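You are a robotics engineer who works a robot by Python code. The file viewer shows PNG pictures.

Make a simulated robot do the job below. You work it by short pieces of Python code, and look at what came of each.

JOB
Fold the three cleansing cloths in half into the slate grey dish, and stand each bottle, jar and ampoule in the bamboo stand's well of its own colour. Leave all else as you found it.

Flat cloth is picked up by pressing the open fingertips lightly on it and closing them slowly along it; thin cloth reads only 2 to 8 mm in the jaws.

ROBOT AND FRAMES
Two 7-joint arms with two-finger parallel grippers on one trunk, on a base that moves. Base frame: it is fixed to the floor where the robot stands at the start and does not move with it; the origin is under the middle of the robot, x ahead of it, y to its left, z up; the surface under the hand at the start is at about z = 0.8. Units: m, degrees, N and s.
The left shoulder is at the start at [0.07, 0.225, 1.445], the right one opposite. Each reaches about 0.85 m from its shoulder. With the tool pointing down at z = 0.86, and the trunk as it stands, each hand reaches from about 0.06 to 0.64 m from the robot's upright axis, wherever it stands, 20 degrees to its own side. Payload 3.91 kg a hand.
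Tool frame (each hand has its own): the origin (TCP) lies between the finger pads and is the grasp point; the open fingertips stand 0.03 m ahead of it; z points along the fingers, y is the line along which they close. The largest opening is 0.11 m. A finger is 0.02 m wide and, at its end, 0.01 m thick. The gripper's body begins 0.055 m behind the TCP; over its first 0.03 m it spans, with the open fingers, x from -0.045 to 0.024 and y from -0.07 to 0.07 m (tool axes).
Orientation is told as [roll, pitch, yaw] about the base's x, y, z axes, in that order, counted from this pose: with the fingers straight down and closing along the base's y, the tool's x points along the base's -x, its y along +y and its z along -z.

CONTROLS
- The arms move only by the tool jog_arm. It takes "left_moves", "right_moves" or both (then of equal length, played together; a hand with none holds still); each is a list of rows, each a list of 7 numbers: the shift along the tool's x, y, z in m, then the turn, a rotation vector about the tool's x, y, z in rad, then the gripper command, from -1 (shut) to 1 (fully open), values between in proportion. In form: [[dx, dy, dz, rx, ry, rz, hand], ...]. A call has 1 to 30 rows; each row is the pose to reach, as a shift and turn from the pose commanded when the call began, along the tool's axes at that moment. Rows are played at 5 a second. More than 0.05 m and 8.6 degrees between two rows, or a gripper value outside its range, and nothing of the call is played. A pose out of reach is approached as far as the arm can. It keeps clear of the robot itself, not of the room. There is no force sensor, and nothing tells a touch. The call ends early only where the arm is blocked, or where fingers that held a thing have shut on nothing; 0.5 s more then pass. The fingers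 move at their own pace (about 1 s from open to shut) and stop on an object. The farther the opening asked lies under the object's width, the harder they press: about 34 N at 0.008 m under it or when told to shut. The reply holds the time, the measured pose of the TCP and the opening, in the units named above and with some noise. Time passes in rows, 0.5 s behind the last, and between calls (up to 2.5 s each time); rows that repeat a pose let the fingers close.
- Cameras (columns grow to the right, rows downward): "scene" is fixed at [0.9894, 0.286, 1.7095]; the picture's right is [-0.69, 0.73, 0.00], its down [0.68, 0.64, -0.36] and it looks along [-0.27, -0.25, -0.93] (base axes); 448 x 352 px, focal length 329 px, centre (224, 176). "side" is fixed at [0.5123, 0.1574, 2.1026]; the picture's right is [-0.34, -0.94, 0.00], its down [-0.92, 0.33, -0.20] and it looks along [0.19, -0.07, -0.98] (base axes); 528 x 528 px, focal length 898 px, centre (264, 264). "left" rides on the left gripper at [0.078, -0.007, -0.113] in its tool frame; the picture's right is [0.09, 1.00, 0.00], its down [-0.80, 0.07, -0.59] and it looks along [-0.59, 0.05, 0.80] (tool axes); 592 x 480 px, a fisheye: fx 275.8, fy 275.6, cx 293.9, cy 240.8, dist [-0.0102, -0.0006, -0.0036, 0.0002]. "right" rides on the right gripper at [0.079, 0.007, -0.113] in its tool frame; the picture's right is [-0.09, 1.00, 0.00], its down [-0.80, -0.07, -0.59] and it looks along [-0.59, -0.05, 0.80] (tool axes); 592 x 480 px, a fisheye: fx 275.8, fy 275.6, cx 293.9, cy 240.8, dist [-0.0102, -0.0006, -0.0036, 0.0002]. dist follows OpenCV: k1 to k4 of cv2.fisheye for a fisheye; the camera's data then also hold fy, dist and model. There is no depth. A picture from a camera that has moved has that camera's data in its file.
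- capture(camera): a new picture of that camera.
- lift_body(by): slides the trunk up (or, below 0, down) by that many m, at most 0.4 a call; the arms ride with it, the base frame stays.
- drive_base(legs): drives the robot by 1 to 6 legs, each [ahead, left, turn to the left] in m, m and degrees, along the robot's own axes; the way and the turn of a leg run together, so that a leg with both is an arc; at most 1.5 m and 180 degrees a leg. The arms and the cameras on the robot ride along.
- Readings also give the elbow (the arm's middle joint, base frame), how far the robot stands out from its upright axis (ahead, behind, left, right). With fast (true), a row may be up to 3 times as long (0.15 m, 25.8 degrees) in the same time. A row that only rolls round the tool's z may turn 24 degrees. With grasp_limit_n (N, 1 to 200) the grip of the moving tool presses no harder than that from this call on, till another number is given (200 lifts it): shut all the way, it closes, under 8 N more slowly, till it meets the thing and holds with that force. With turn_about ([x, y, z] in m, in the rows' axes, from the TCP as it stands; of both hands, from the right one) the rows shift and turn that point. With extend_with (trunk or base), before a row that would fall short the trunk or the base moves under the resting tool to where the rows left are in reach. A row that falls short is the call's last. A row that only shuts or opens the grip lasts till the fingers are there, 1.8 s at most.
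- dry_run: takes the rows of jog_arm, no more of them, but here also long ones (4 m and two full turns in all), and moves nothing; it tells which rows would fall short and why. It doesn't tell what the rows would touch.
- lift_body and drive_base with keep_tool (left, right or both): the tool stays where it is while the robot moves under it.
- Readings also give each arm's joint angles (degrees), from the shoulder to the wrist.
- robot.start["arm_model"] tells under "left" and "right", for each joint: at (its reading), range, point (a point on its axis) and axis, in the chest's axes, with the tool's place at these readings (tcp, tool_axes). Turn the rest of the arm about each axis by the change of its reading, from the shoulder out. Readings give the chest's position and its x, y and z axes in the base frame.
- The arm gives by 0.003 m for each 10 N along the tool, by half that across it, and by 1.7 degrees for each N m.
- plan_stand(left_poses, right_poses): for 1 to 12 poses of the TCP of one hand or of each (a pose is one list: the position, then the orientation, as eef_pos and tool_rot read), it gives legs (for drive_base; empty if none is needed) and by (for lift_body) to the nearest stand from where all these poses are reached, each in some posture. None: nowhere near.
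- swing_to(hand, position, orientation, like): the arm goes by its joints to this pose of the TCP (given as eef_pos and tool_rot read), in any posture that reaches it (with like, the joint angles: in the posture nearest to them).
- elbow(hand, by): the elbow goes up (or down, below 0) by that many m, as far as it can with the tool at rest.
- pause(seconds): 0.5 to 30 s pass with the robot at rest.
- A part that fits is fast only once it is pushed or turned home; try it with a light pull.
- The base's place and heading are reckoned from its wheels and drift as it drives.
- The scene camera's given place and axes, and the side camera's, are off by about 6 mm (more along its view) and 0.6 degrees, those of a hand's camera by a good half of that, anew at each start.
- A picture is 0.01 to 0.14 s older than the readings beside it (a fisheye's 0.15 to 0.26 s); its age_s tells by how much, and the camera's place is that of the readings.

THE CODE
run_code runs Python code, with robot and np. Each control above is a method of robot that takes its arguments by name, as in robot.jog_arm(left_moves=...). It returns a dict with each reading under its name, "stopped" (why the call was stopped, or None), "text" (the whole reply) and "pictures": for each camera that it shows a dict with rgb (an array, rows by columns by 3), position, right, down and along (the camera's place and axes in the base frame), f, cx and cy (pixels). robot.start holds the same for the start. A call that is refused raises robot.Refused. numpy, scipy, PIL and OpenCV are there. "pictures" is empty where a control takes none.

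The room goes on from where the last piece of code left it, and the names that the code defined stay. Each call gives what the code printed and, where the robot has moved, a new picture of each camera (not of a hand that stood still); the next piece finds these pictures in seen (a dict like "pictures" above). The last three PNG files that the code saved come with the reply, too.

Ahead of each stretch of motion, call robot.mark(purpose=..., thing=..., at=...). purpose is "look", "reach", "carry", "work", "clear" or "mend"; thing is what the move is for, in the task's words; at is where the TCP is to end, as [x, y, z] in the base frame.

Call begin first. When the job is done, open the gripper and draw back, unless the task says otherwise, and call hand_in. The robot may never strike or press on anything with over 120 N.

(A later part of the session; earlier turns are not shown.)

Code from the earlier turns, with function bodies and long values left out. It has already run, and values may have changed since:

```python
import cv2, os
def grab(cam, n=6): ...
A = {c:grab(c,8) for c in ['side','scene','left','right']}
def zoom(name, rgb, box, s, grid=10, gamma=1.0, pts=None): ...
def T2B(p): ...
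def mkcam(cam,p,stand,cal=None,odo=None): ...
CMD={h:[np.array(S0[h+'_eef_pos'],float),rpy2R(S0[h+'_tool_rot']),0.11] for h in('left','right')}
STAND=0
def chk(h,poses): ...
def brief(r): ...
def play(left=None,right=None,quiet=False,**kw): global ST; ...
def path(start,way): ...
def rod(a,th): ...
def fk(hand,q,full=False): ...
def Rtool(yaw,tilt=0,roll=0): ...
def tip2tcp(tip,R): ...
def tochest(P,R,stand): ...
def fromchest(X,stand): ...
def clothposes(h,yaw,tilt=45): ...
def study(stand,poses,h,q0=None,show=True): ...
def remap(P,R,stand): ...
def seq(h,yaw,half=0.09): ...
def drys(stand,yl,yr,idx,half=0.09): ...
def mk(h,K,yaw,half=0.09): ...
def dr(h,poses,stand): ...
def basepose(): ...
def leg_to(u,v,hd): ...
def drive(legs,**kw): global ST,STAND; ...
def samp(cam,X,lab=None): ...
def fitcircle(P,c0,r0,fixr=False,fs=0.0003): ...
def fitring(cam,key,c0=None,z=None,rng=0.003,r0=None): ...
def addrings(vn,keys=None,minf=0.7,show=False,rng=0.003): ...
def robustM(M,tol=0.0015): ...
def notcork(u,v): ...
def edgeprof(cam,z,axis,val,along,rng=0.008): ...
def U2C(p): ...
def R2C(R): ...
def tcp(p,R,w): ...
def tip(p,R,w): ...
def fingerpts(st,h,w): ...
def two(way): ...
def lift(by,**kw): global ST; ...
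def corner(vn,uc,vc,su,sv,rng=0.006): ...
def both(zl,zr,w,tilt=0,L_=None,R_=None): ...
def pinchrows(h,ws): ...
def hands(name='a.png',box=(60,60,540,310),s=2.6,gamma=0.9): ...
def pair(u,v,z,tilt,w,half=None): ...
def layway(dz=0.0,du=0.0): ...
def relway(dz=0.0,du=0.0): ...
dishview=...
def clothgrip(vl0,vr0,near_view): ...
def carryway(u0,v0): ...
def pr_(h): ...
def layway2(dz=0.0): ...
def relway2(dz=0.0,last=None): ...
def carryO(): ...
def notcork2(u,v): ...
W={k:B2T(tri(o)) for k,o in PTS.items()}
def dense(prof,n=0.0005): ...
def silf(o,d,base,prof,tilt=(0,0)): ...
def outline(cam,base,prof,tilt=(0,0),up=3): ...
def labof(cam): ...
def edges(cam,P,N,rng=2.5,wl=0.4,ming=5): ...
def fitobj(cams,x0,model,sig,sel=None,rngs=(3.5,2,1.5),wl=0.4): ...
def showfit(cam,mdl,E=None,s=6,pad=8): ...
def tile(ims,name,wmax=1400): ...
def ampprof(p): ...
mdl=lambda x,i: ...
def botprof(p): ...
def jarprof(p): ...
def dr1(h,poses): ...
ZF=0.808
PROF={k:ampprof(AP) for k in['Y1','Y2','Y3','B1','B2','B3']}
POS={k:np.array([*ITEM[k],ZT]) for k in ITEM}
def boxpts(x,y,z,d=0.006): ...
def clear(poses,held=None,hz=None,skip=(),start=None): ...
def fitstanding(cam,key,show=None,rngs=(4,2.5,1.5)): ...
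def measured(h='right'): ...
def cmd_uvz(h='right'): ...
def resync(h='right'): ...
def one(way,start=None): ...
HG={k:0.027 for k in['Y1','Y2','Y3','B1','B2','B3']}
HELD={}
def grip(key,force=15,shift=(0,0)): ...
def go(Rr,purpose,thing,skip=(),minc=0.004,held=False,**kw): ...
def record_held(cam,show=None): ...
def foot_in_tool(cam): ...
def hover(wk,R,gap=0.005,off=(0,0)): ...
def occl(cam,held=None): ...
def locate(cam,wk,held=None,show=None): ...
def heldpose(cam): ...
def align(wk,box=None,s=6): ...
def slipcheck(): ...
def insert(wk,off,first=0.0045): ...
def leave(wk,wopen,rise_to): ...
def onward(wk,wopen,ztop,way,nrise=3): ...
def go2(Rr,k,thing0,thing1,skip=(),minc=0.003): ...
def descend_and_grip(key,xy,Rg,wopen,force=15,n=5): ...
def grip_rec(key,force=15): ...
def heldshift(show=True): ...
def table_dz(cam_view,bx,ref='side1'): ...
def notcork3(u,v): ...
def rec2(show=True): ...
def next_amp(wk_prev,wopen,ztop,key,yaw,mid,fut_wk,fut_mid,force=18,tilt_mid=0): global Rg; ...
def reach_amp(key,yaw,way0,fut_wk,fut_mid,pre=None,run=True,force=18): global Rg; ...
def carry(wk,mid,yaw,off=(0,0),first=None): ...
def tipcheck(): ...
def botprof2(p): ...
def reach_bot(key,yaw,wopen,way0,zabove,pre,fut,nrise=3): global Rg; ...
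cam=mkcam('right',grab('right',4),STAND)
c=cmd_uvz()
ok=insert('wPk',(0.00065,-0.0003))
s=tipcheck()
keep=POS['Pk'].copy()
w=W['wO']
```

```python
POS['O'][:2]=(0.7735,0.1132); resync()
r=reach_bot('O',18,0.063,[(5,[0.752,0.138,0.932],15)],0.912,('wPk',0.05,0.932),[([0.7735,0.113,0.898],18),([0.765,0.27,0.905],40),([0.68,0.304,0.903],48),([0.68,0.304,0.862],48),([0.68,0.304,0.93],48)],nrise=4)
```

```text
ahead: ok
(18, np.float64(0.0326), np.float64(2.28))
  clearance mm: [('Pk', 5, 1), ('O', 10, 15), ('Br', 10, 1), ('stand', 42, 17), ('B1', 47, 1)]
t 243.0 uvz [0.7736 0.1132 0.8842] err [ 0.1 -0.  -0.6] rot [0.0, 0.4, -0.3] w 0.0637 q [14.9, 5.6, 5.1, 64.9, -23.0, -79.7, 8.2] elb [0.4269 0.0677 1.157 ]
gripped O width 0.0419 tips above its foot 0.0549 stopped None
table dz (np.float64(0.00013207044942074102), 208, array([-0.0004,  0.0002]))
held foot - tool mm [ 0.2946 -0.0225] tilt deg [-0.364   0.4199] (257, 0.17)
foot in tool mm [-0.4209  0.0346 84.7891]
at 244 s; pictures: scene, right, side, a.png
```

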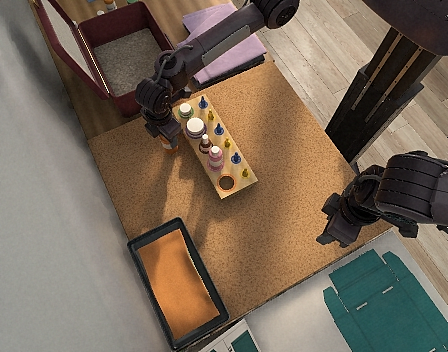

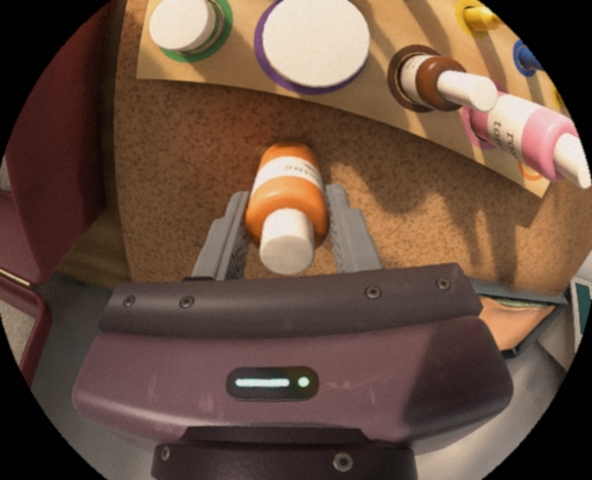

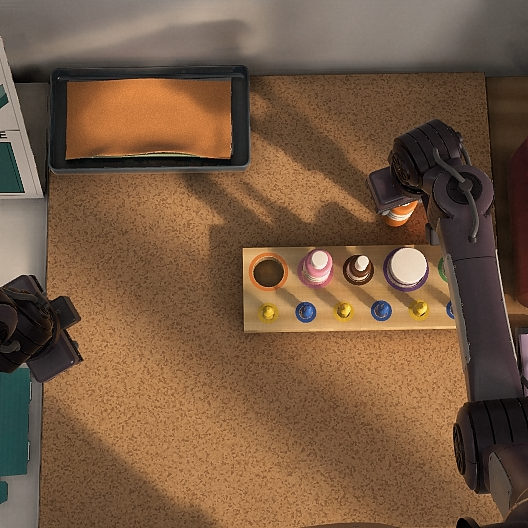

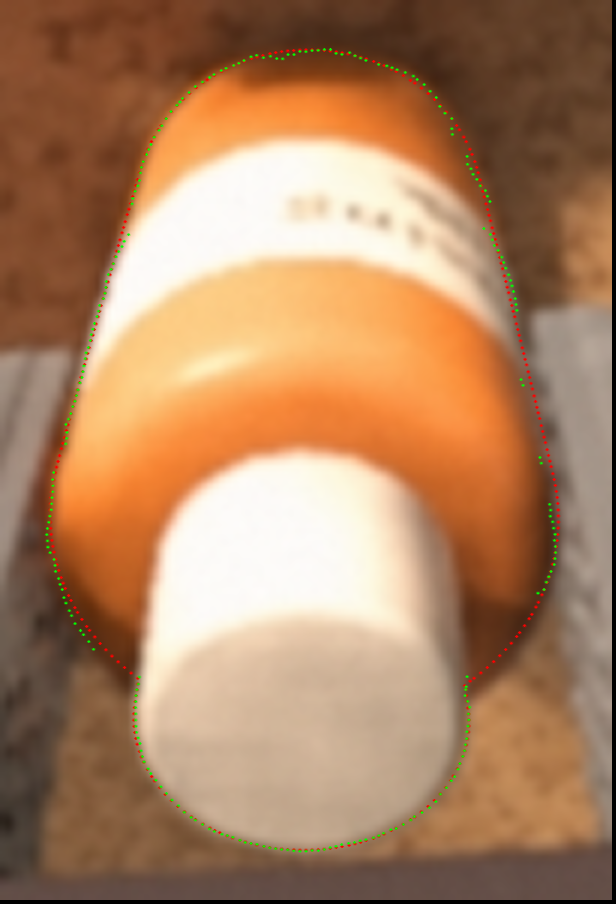

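```python
c=cmd_uvz()
r=carry('wO',[(5,[0.768,0.245,0.903],34),(4,[0.708,0.304,0.904],46)],48,(0.0008,0.0),first=[(4,U2C([c[0],c[1]+0.008,c[2]+0.035]),R2C(Rtool(19)),0.0)])
```

```text
(18, np.float64(0.0315), np.float64(3.0))
  clearance mm: [('stand', 5, 18), ('Pk', 23, 16), ('Y3', 31, 15), ('P', 46, 1), ('B1', 50, 15)]
t 248.4 uvz [0.6792 0.304  0.9204] err [-1.1 -0.  -0. ] rot [0.0, 0.2, 29.7] w 0.0419 q [8.1, -1.4, -18.7, 79.6, -27.7, -87.5, 8.3] elb [0.3846 0.1051 1.147 ]
held thing shifted mm [ 0.   0.2 -0.3] (281, 0.25) foot z 0.8353
stand shift mm [ 0.63  0.74 -0.94] turn 0.1 own ring [0.54 0.65] {'wO': (52, 0.08), 'wPk': (52, 0.08), 'wBr': (61, 0.15), 'wy1': (70, 0.08), 'wy2': (63, 0.08), 'wb1': (90, 0.15)}
foot [0.6798 0.3043 0.8356] tilt deg [-0.43  0.22] refit mm [-0.39  0.29] (96, 0.24) gap mm 6.0 => move mm [0.58 0.77] or [0.97 0.48]
at 248 s; pictures: scene, right, side, a.png
```

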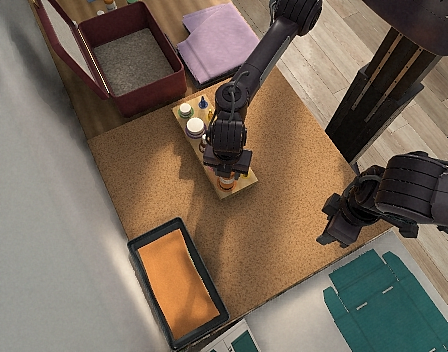

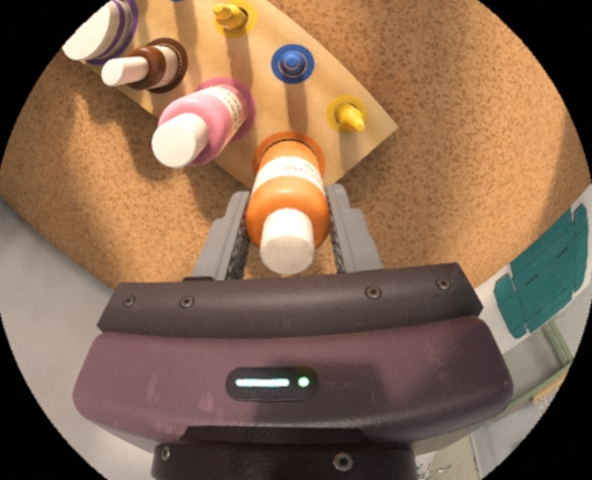

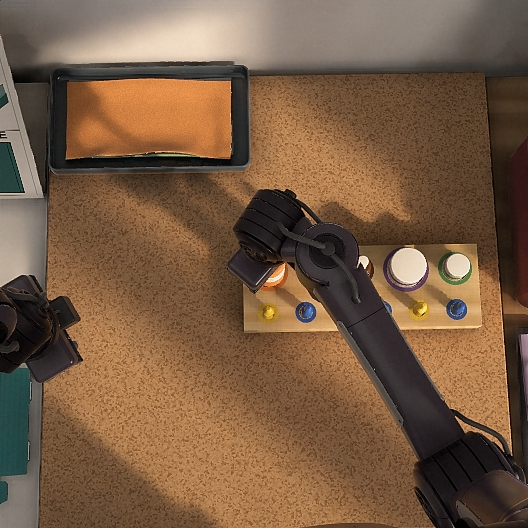

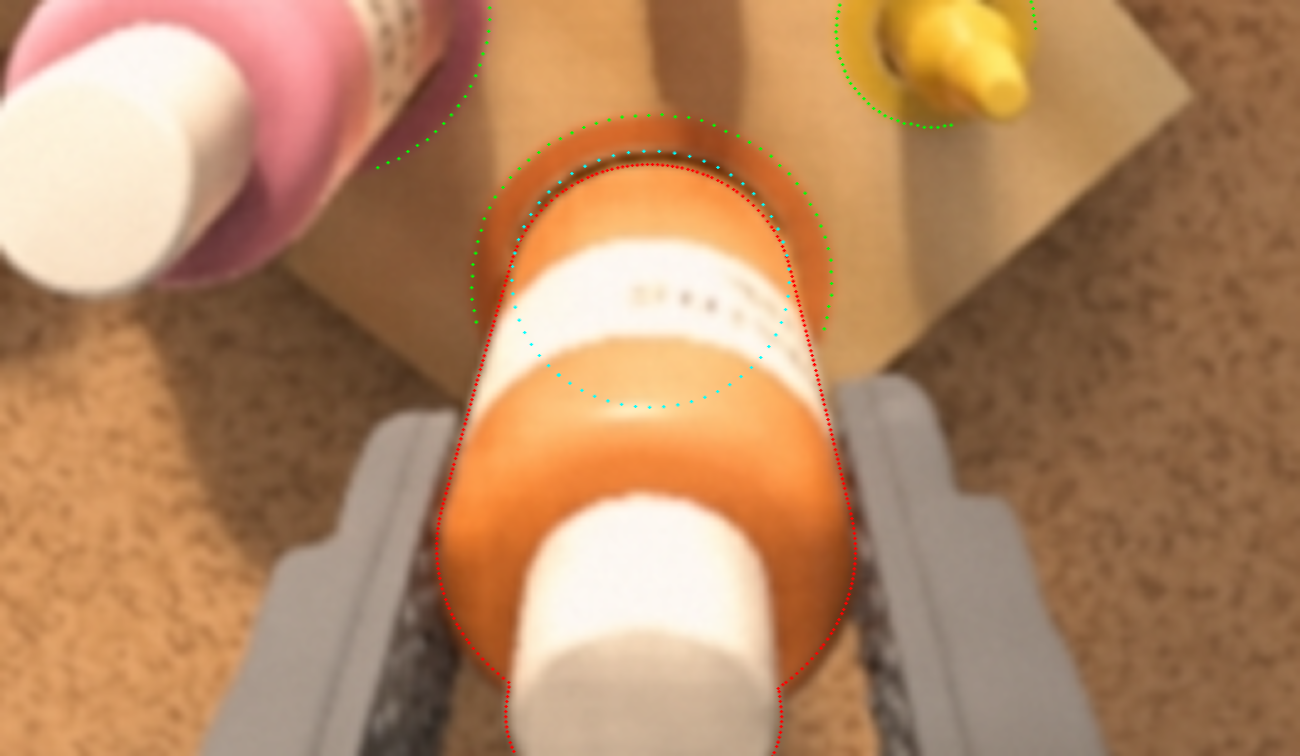

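```python
HELD['gap']=0.0056
ok=insert('wO',(0.0006,0.0005)); s=tipcheck()
if ok and abs(s)<0.002:
    resync()
    Rr=onward('wO',0.058,0.932,[(4,*tip([0.60,0.27,0.955],Rtool(40,8),0.11)),(5,*tip([0.49,0.19,0.955],Rtool(25,6),0.11))],4)
    Ll=[(CMD['left'][0],CMD['left'][1],0.046 if i<5 else 0.11) for i in range(len(Rr))]
    print(chk('right',Rr)); c=clear(Rr[1:],start=Rr[0]); t=dr1('right',Rr); print(t)
    if t=='ok' and c>0.004:
        robot.mark(purpose='clear',thing='orange bottle',at=Rr[-1][0].tolist())
        r=play(right=Rr[:1],quiet=True); HELD.clear(); print(r['right_grip_width'])
        r=play(Ll[1:],Rr[1:])
```

```text
entered: off aim mm [ 0.8  0.4 -0.2] None
down: off aim mm [ 0.8 -0.  -0.5] None tips z 0.8628 w 0.0419
top rose in the fingers mm -0.2 (83, 0.21)
(14, np.float64(0.0354), np.float64(3.03))
  clearance mm: [('O', 7, 1), ('Pk', 21, 1), ('Y3', 26, 1), ('stand', 35, 1), ('B1', 68, 1)]
ok
0.0577
t 254.8 stopped None base [0.3007, 0.2045, -8.5] chest [0.3027, 0.2041, 1.4405]
  left uvz [0.575  0.5615 1.0487] err mm [-0.5 -0.3  0.2] rot [6.8, -3.9, -79.0] w 0.1097 q [79.5, 55.8, -104.6, 117.1, -66.0, -21.8, 77.4] elb [0.3821 0.7884 1.402 ]
  right uvz [0.4873 0.1889 0.9849] err mm [ 0.1 -1.2  0.1] rot [-2.5, -5.6, 6.9] w 0.1099 q [-35.6, 22.6, -19.5, 130.1, -18.2, -83.8, 32.3] elb [ 0.2017 -0.053   1.202 ]
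at 255 s; pictures: scene, right, left, side, b.png
```

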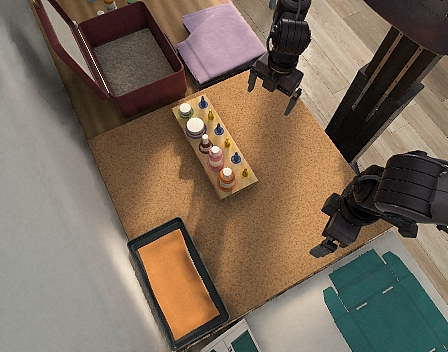

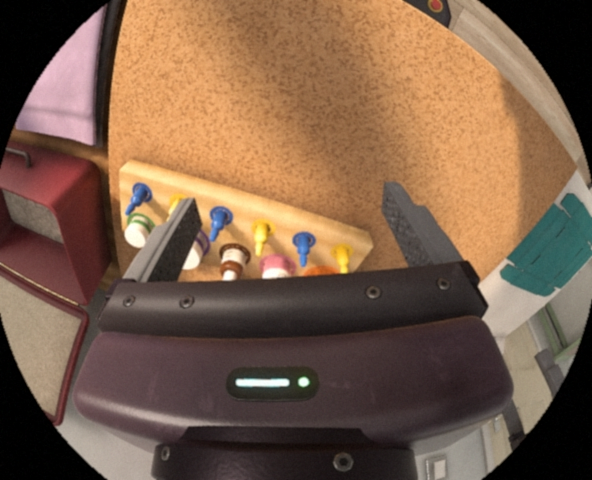

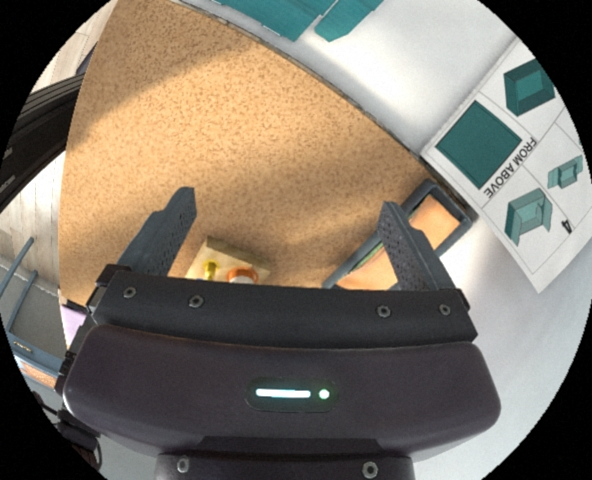

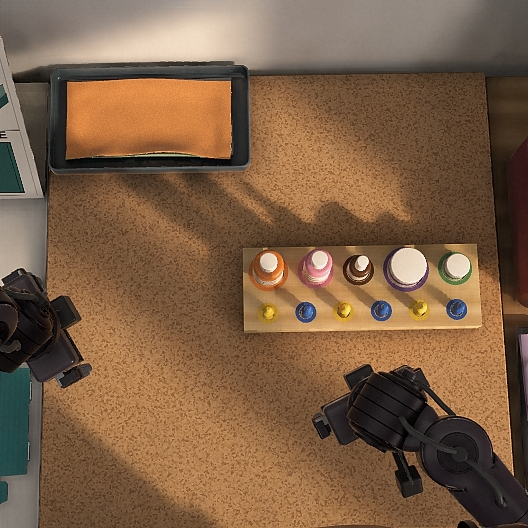

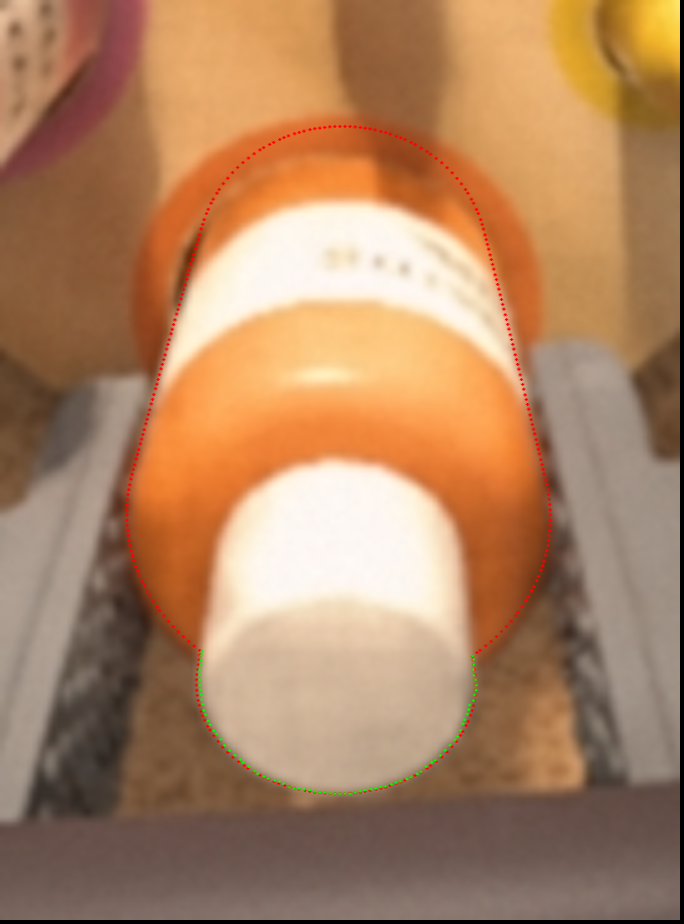

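```python
F={c:grab(c,8) for c in['side','scene','right']}
cs={c:mkcam(c,F[c],STAND) for c in F}; ims=[]
for c,box,s in[('side',(235,235,490,340),5),('scene',(165,85,265,205),6),('right',(110,160,390,290),2.6)]:
    im=zoom(None,F[c]['rgb'],box,s,grid=0,gamma=0.85); an=np.linspace(0,2*np.pi,20)
    for k,b in POS.items():
        H,r=PROF[k][-1]
        for q in cs[c].proj(T2B(np.c_[b[0]+r*np.cos(an),b[1]+r*np.sin(an),np.full(20,b[2]+H)])): cv2.circle(im,(int((q[0]-box[0])*s),int((q[1]-box[1])*s)),1,(255,0,0),-1)
    ims.append(im)
tile(ims,'a.png'); dishview('b.png')
tile([zoom(None,A['scene']['rgb'],(0,0,448,352),1.5,grid=0),zoom(None,F['scene']['rgb'],(0,0,448,352),1.5,grid=0),zoom(None,A['side']['rgb'],(0,0,528,528),1.27,grid=0),zoom(None,F['side']['rgb'],(0,0,528,528),1.27,grid=0)],'c.png')
```

```text
at 255 s; pictures: a.png, b.png, c.png
```

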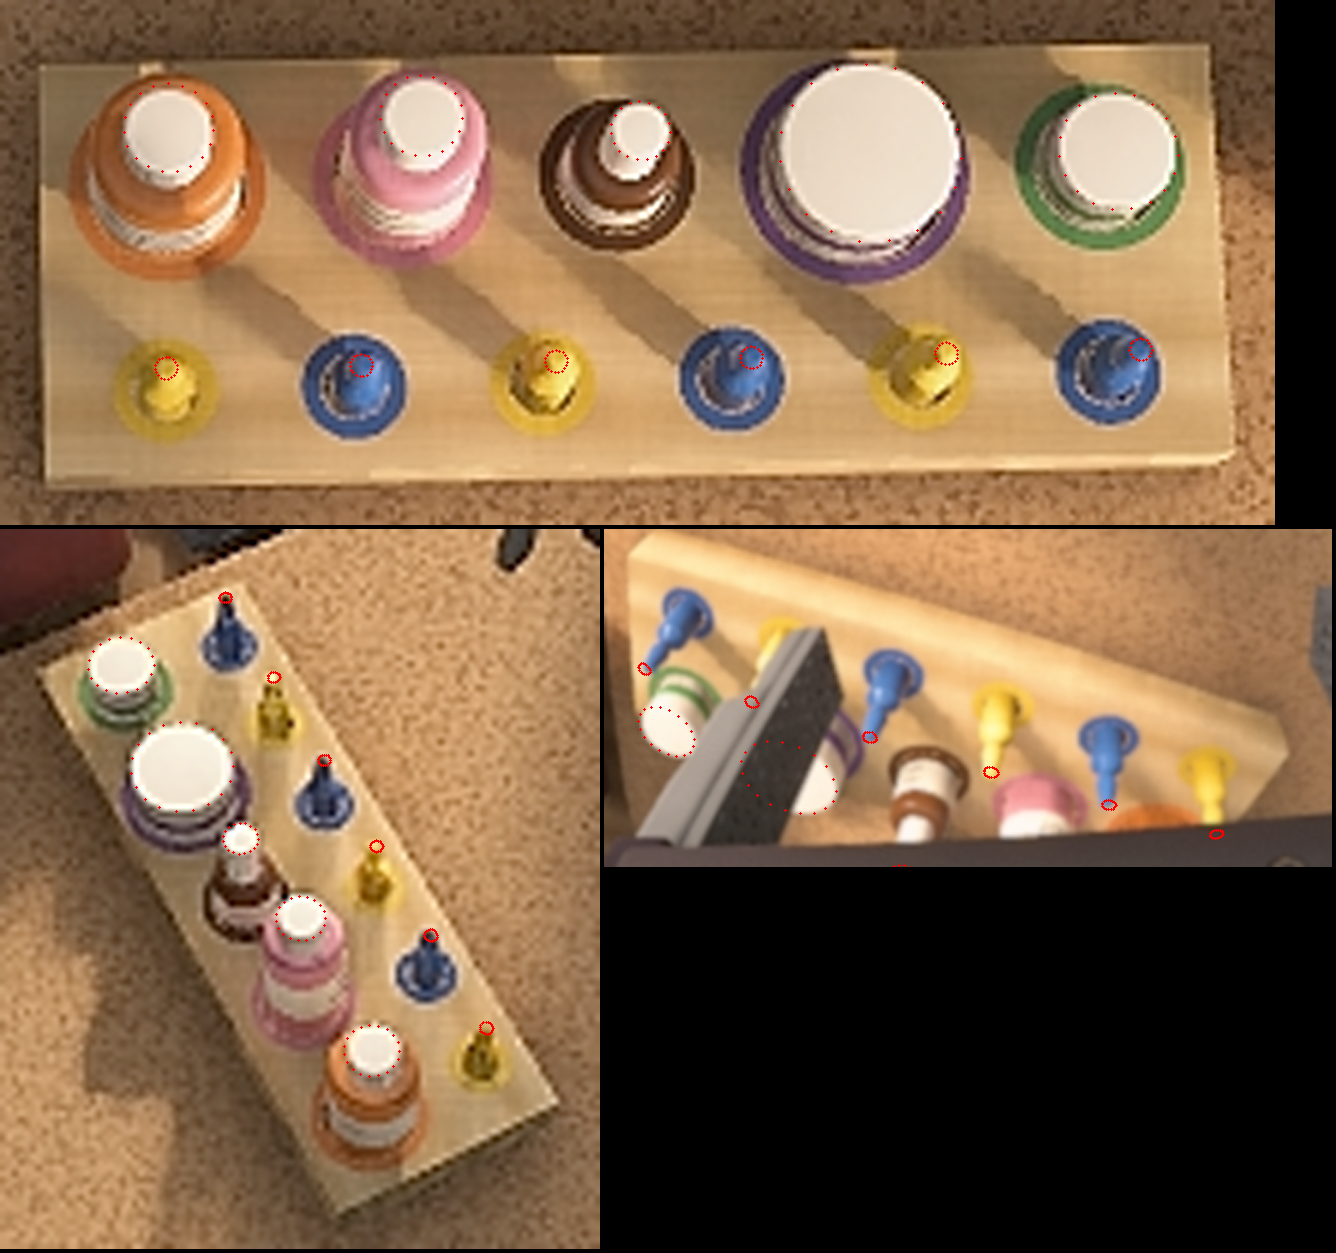

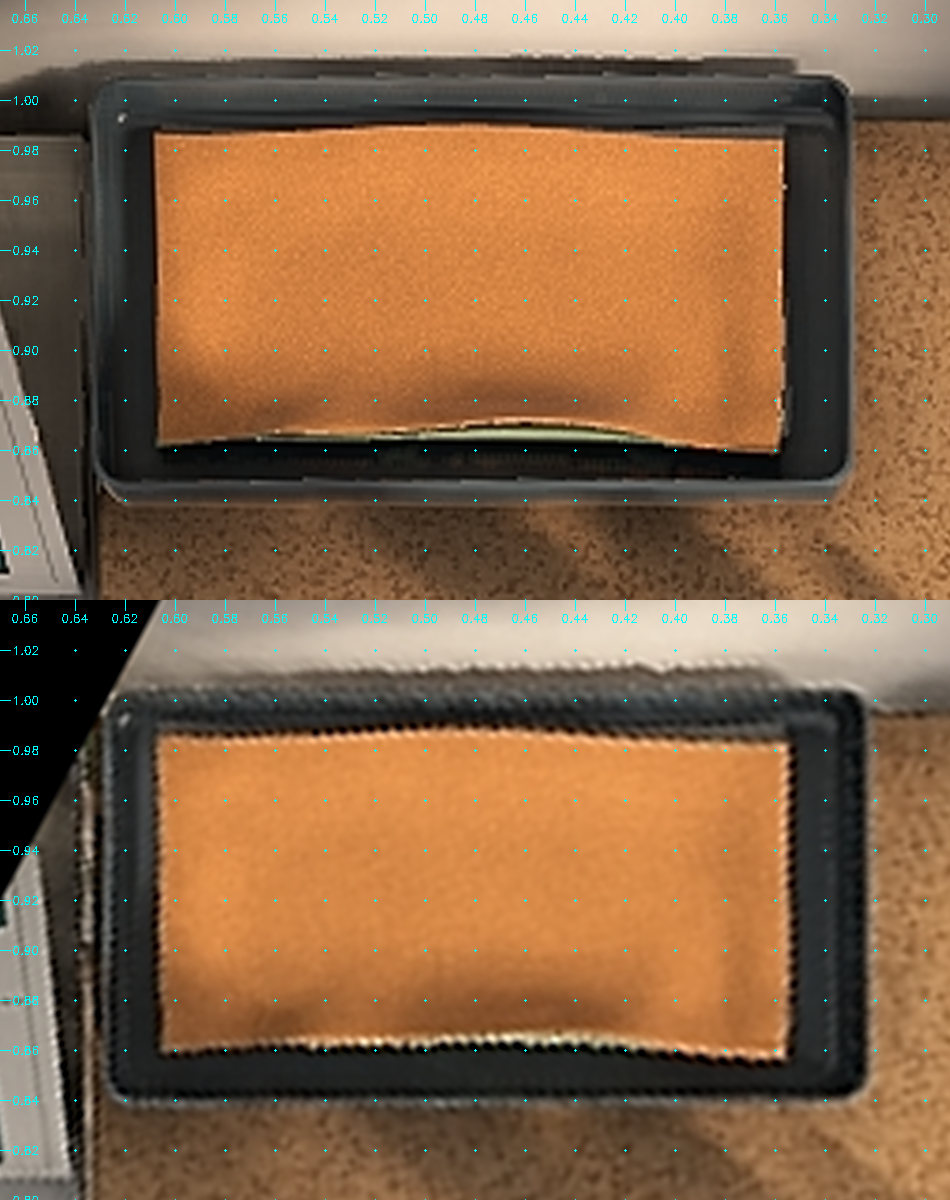

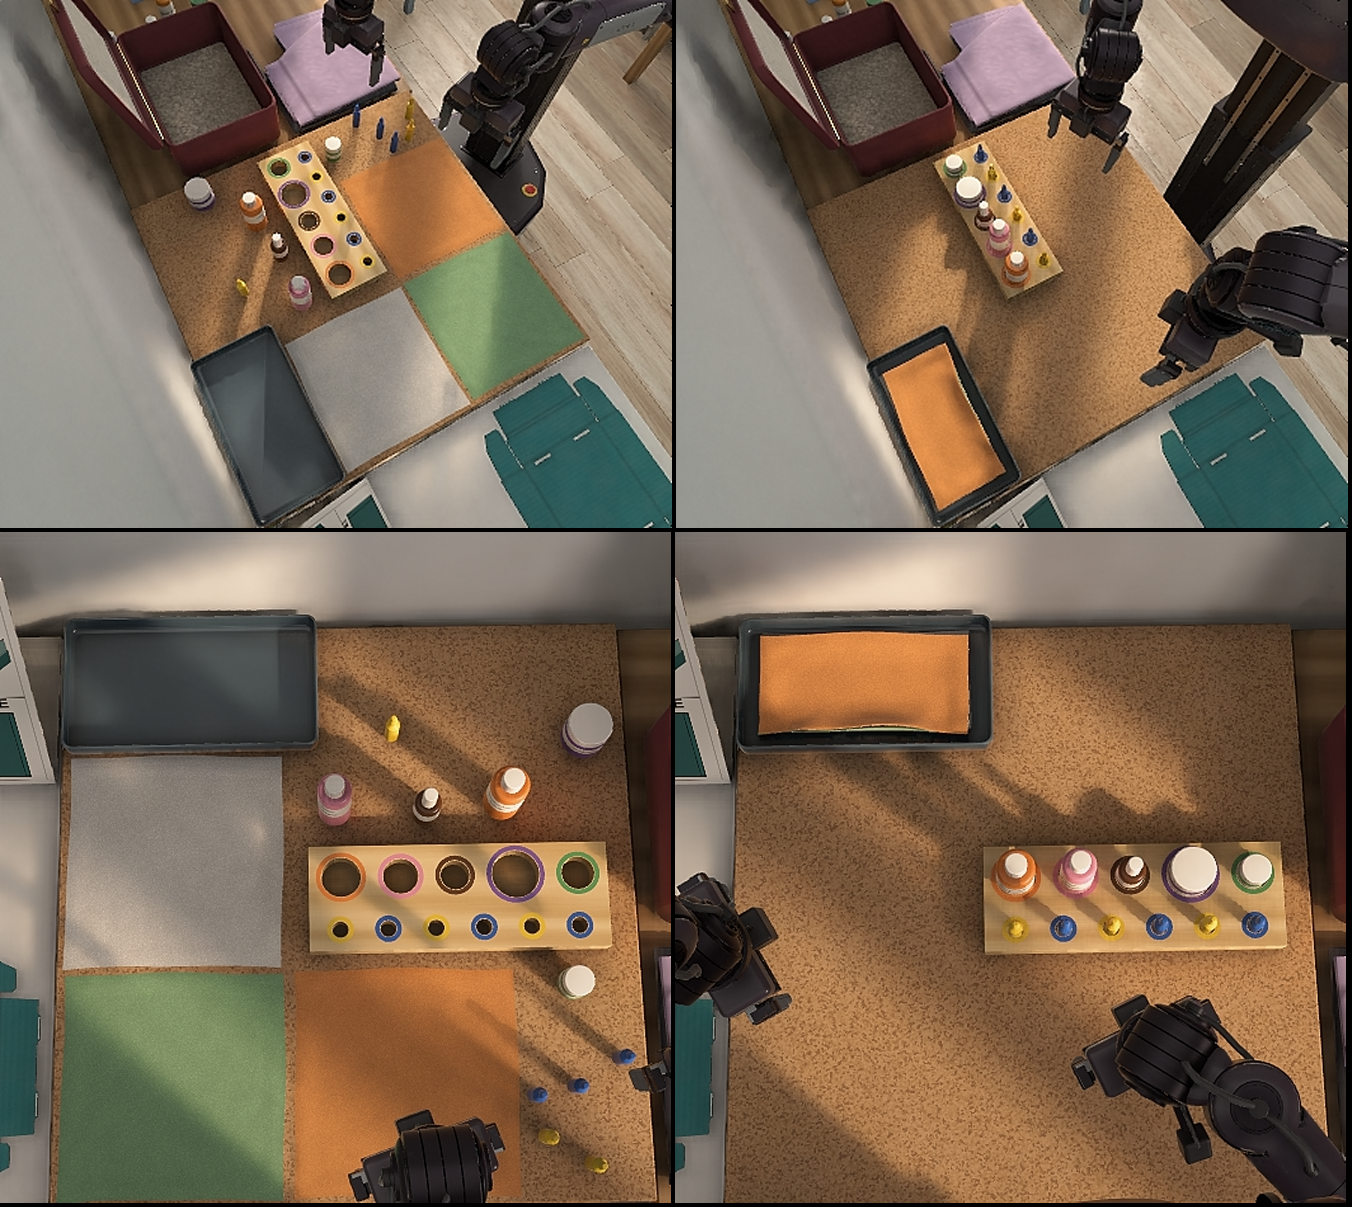

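Request:
hand_in()

```text
Handed in.
```

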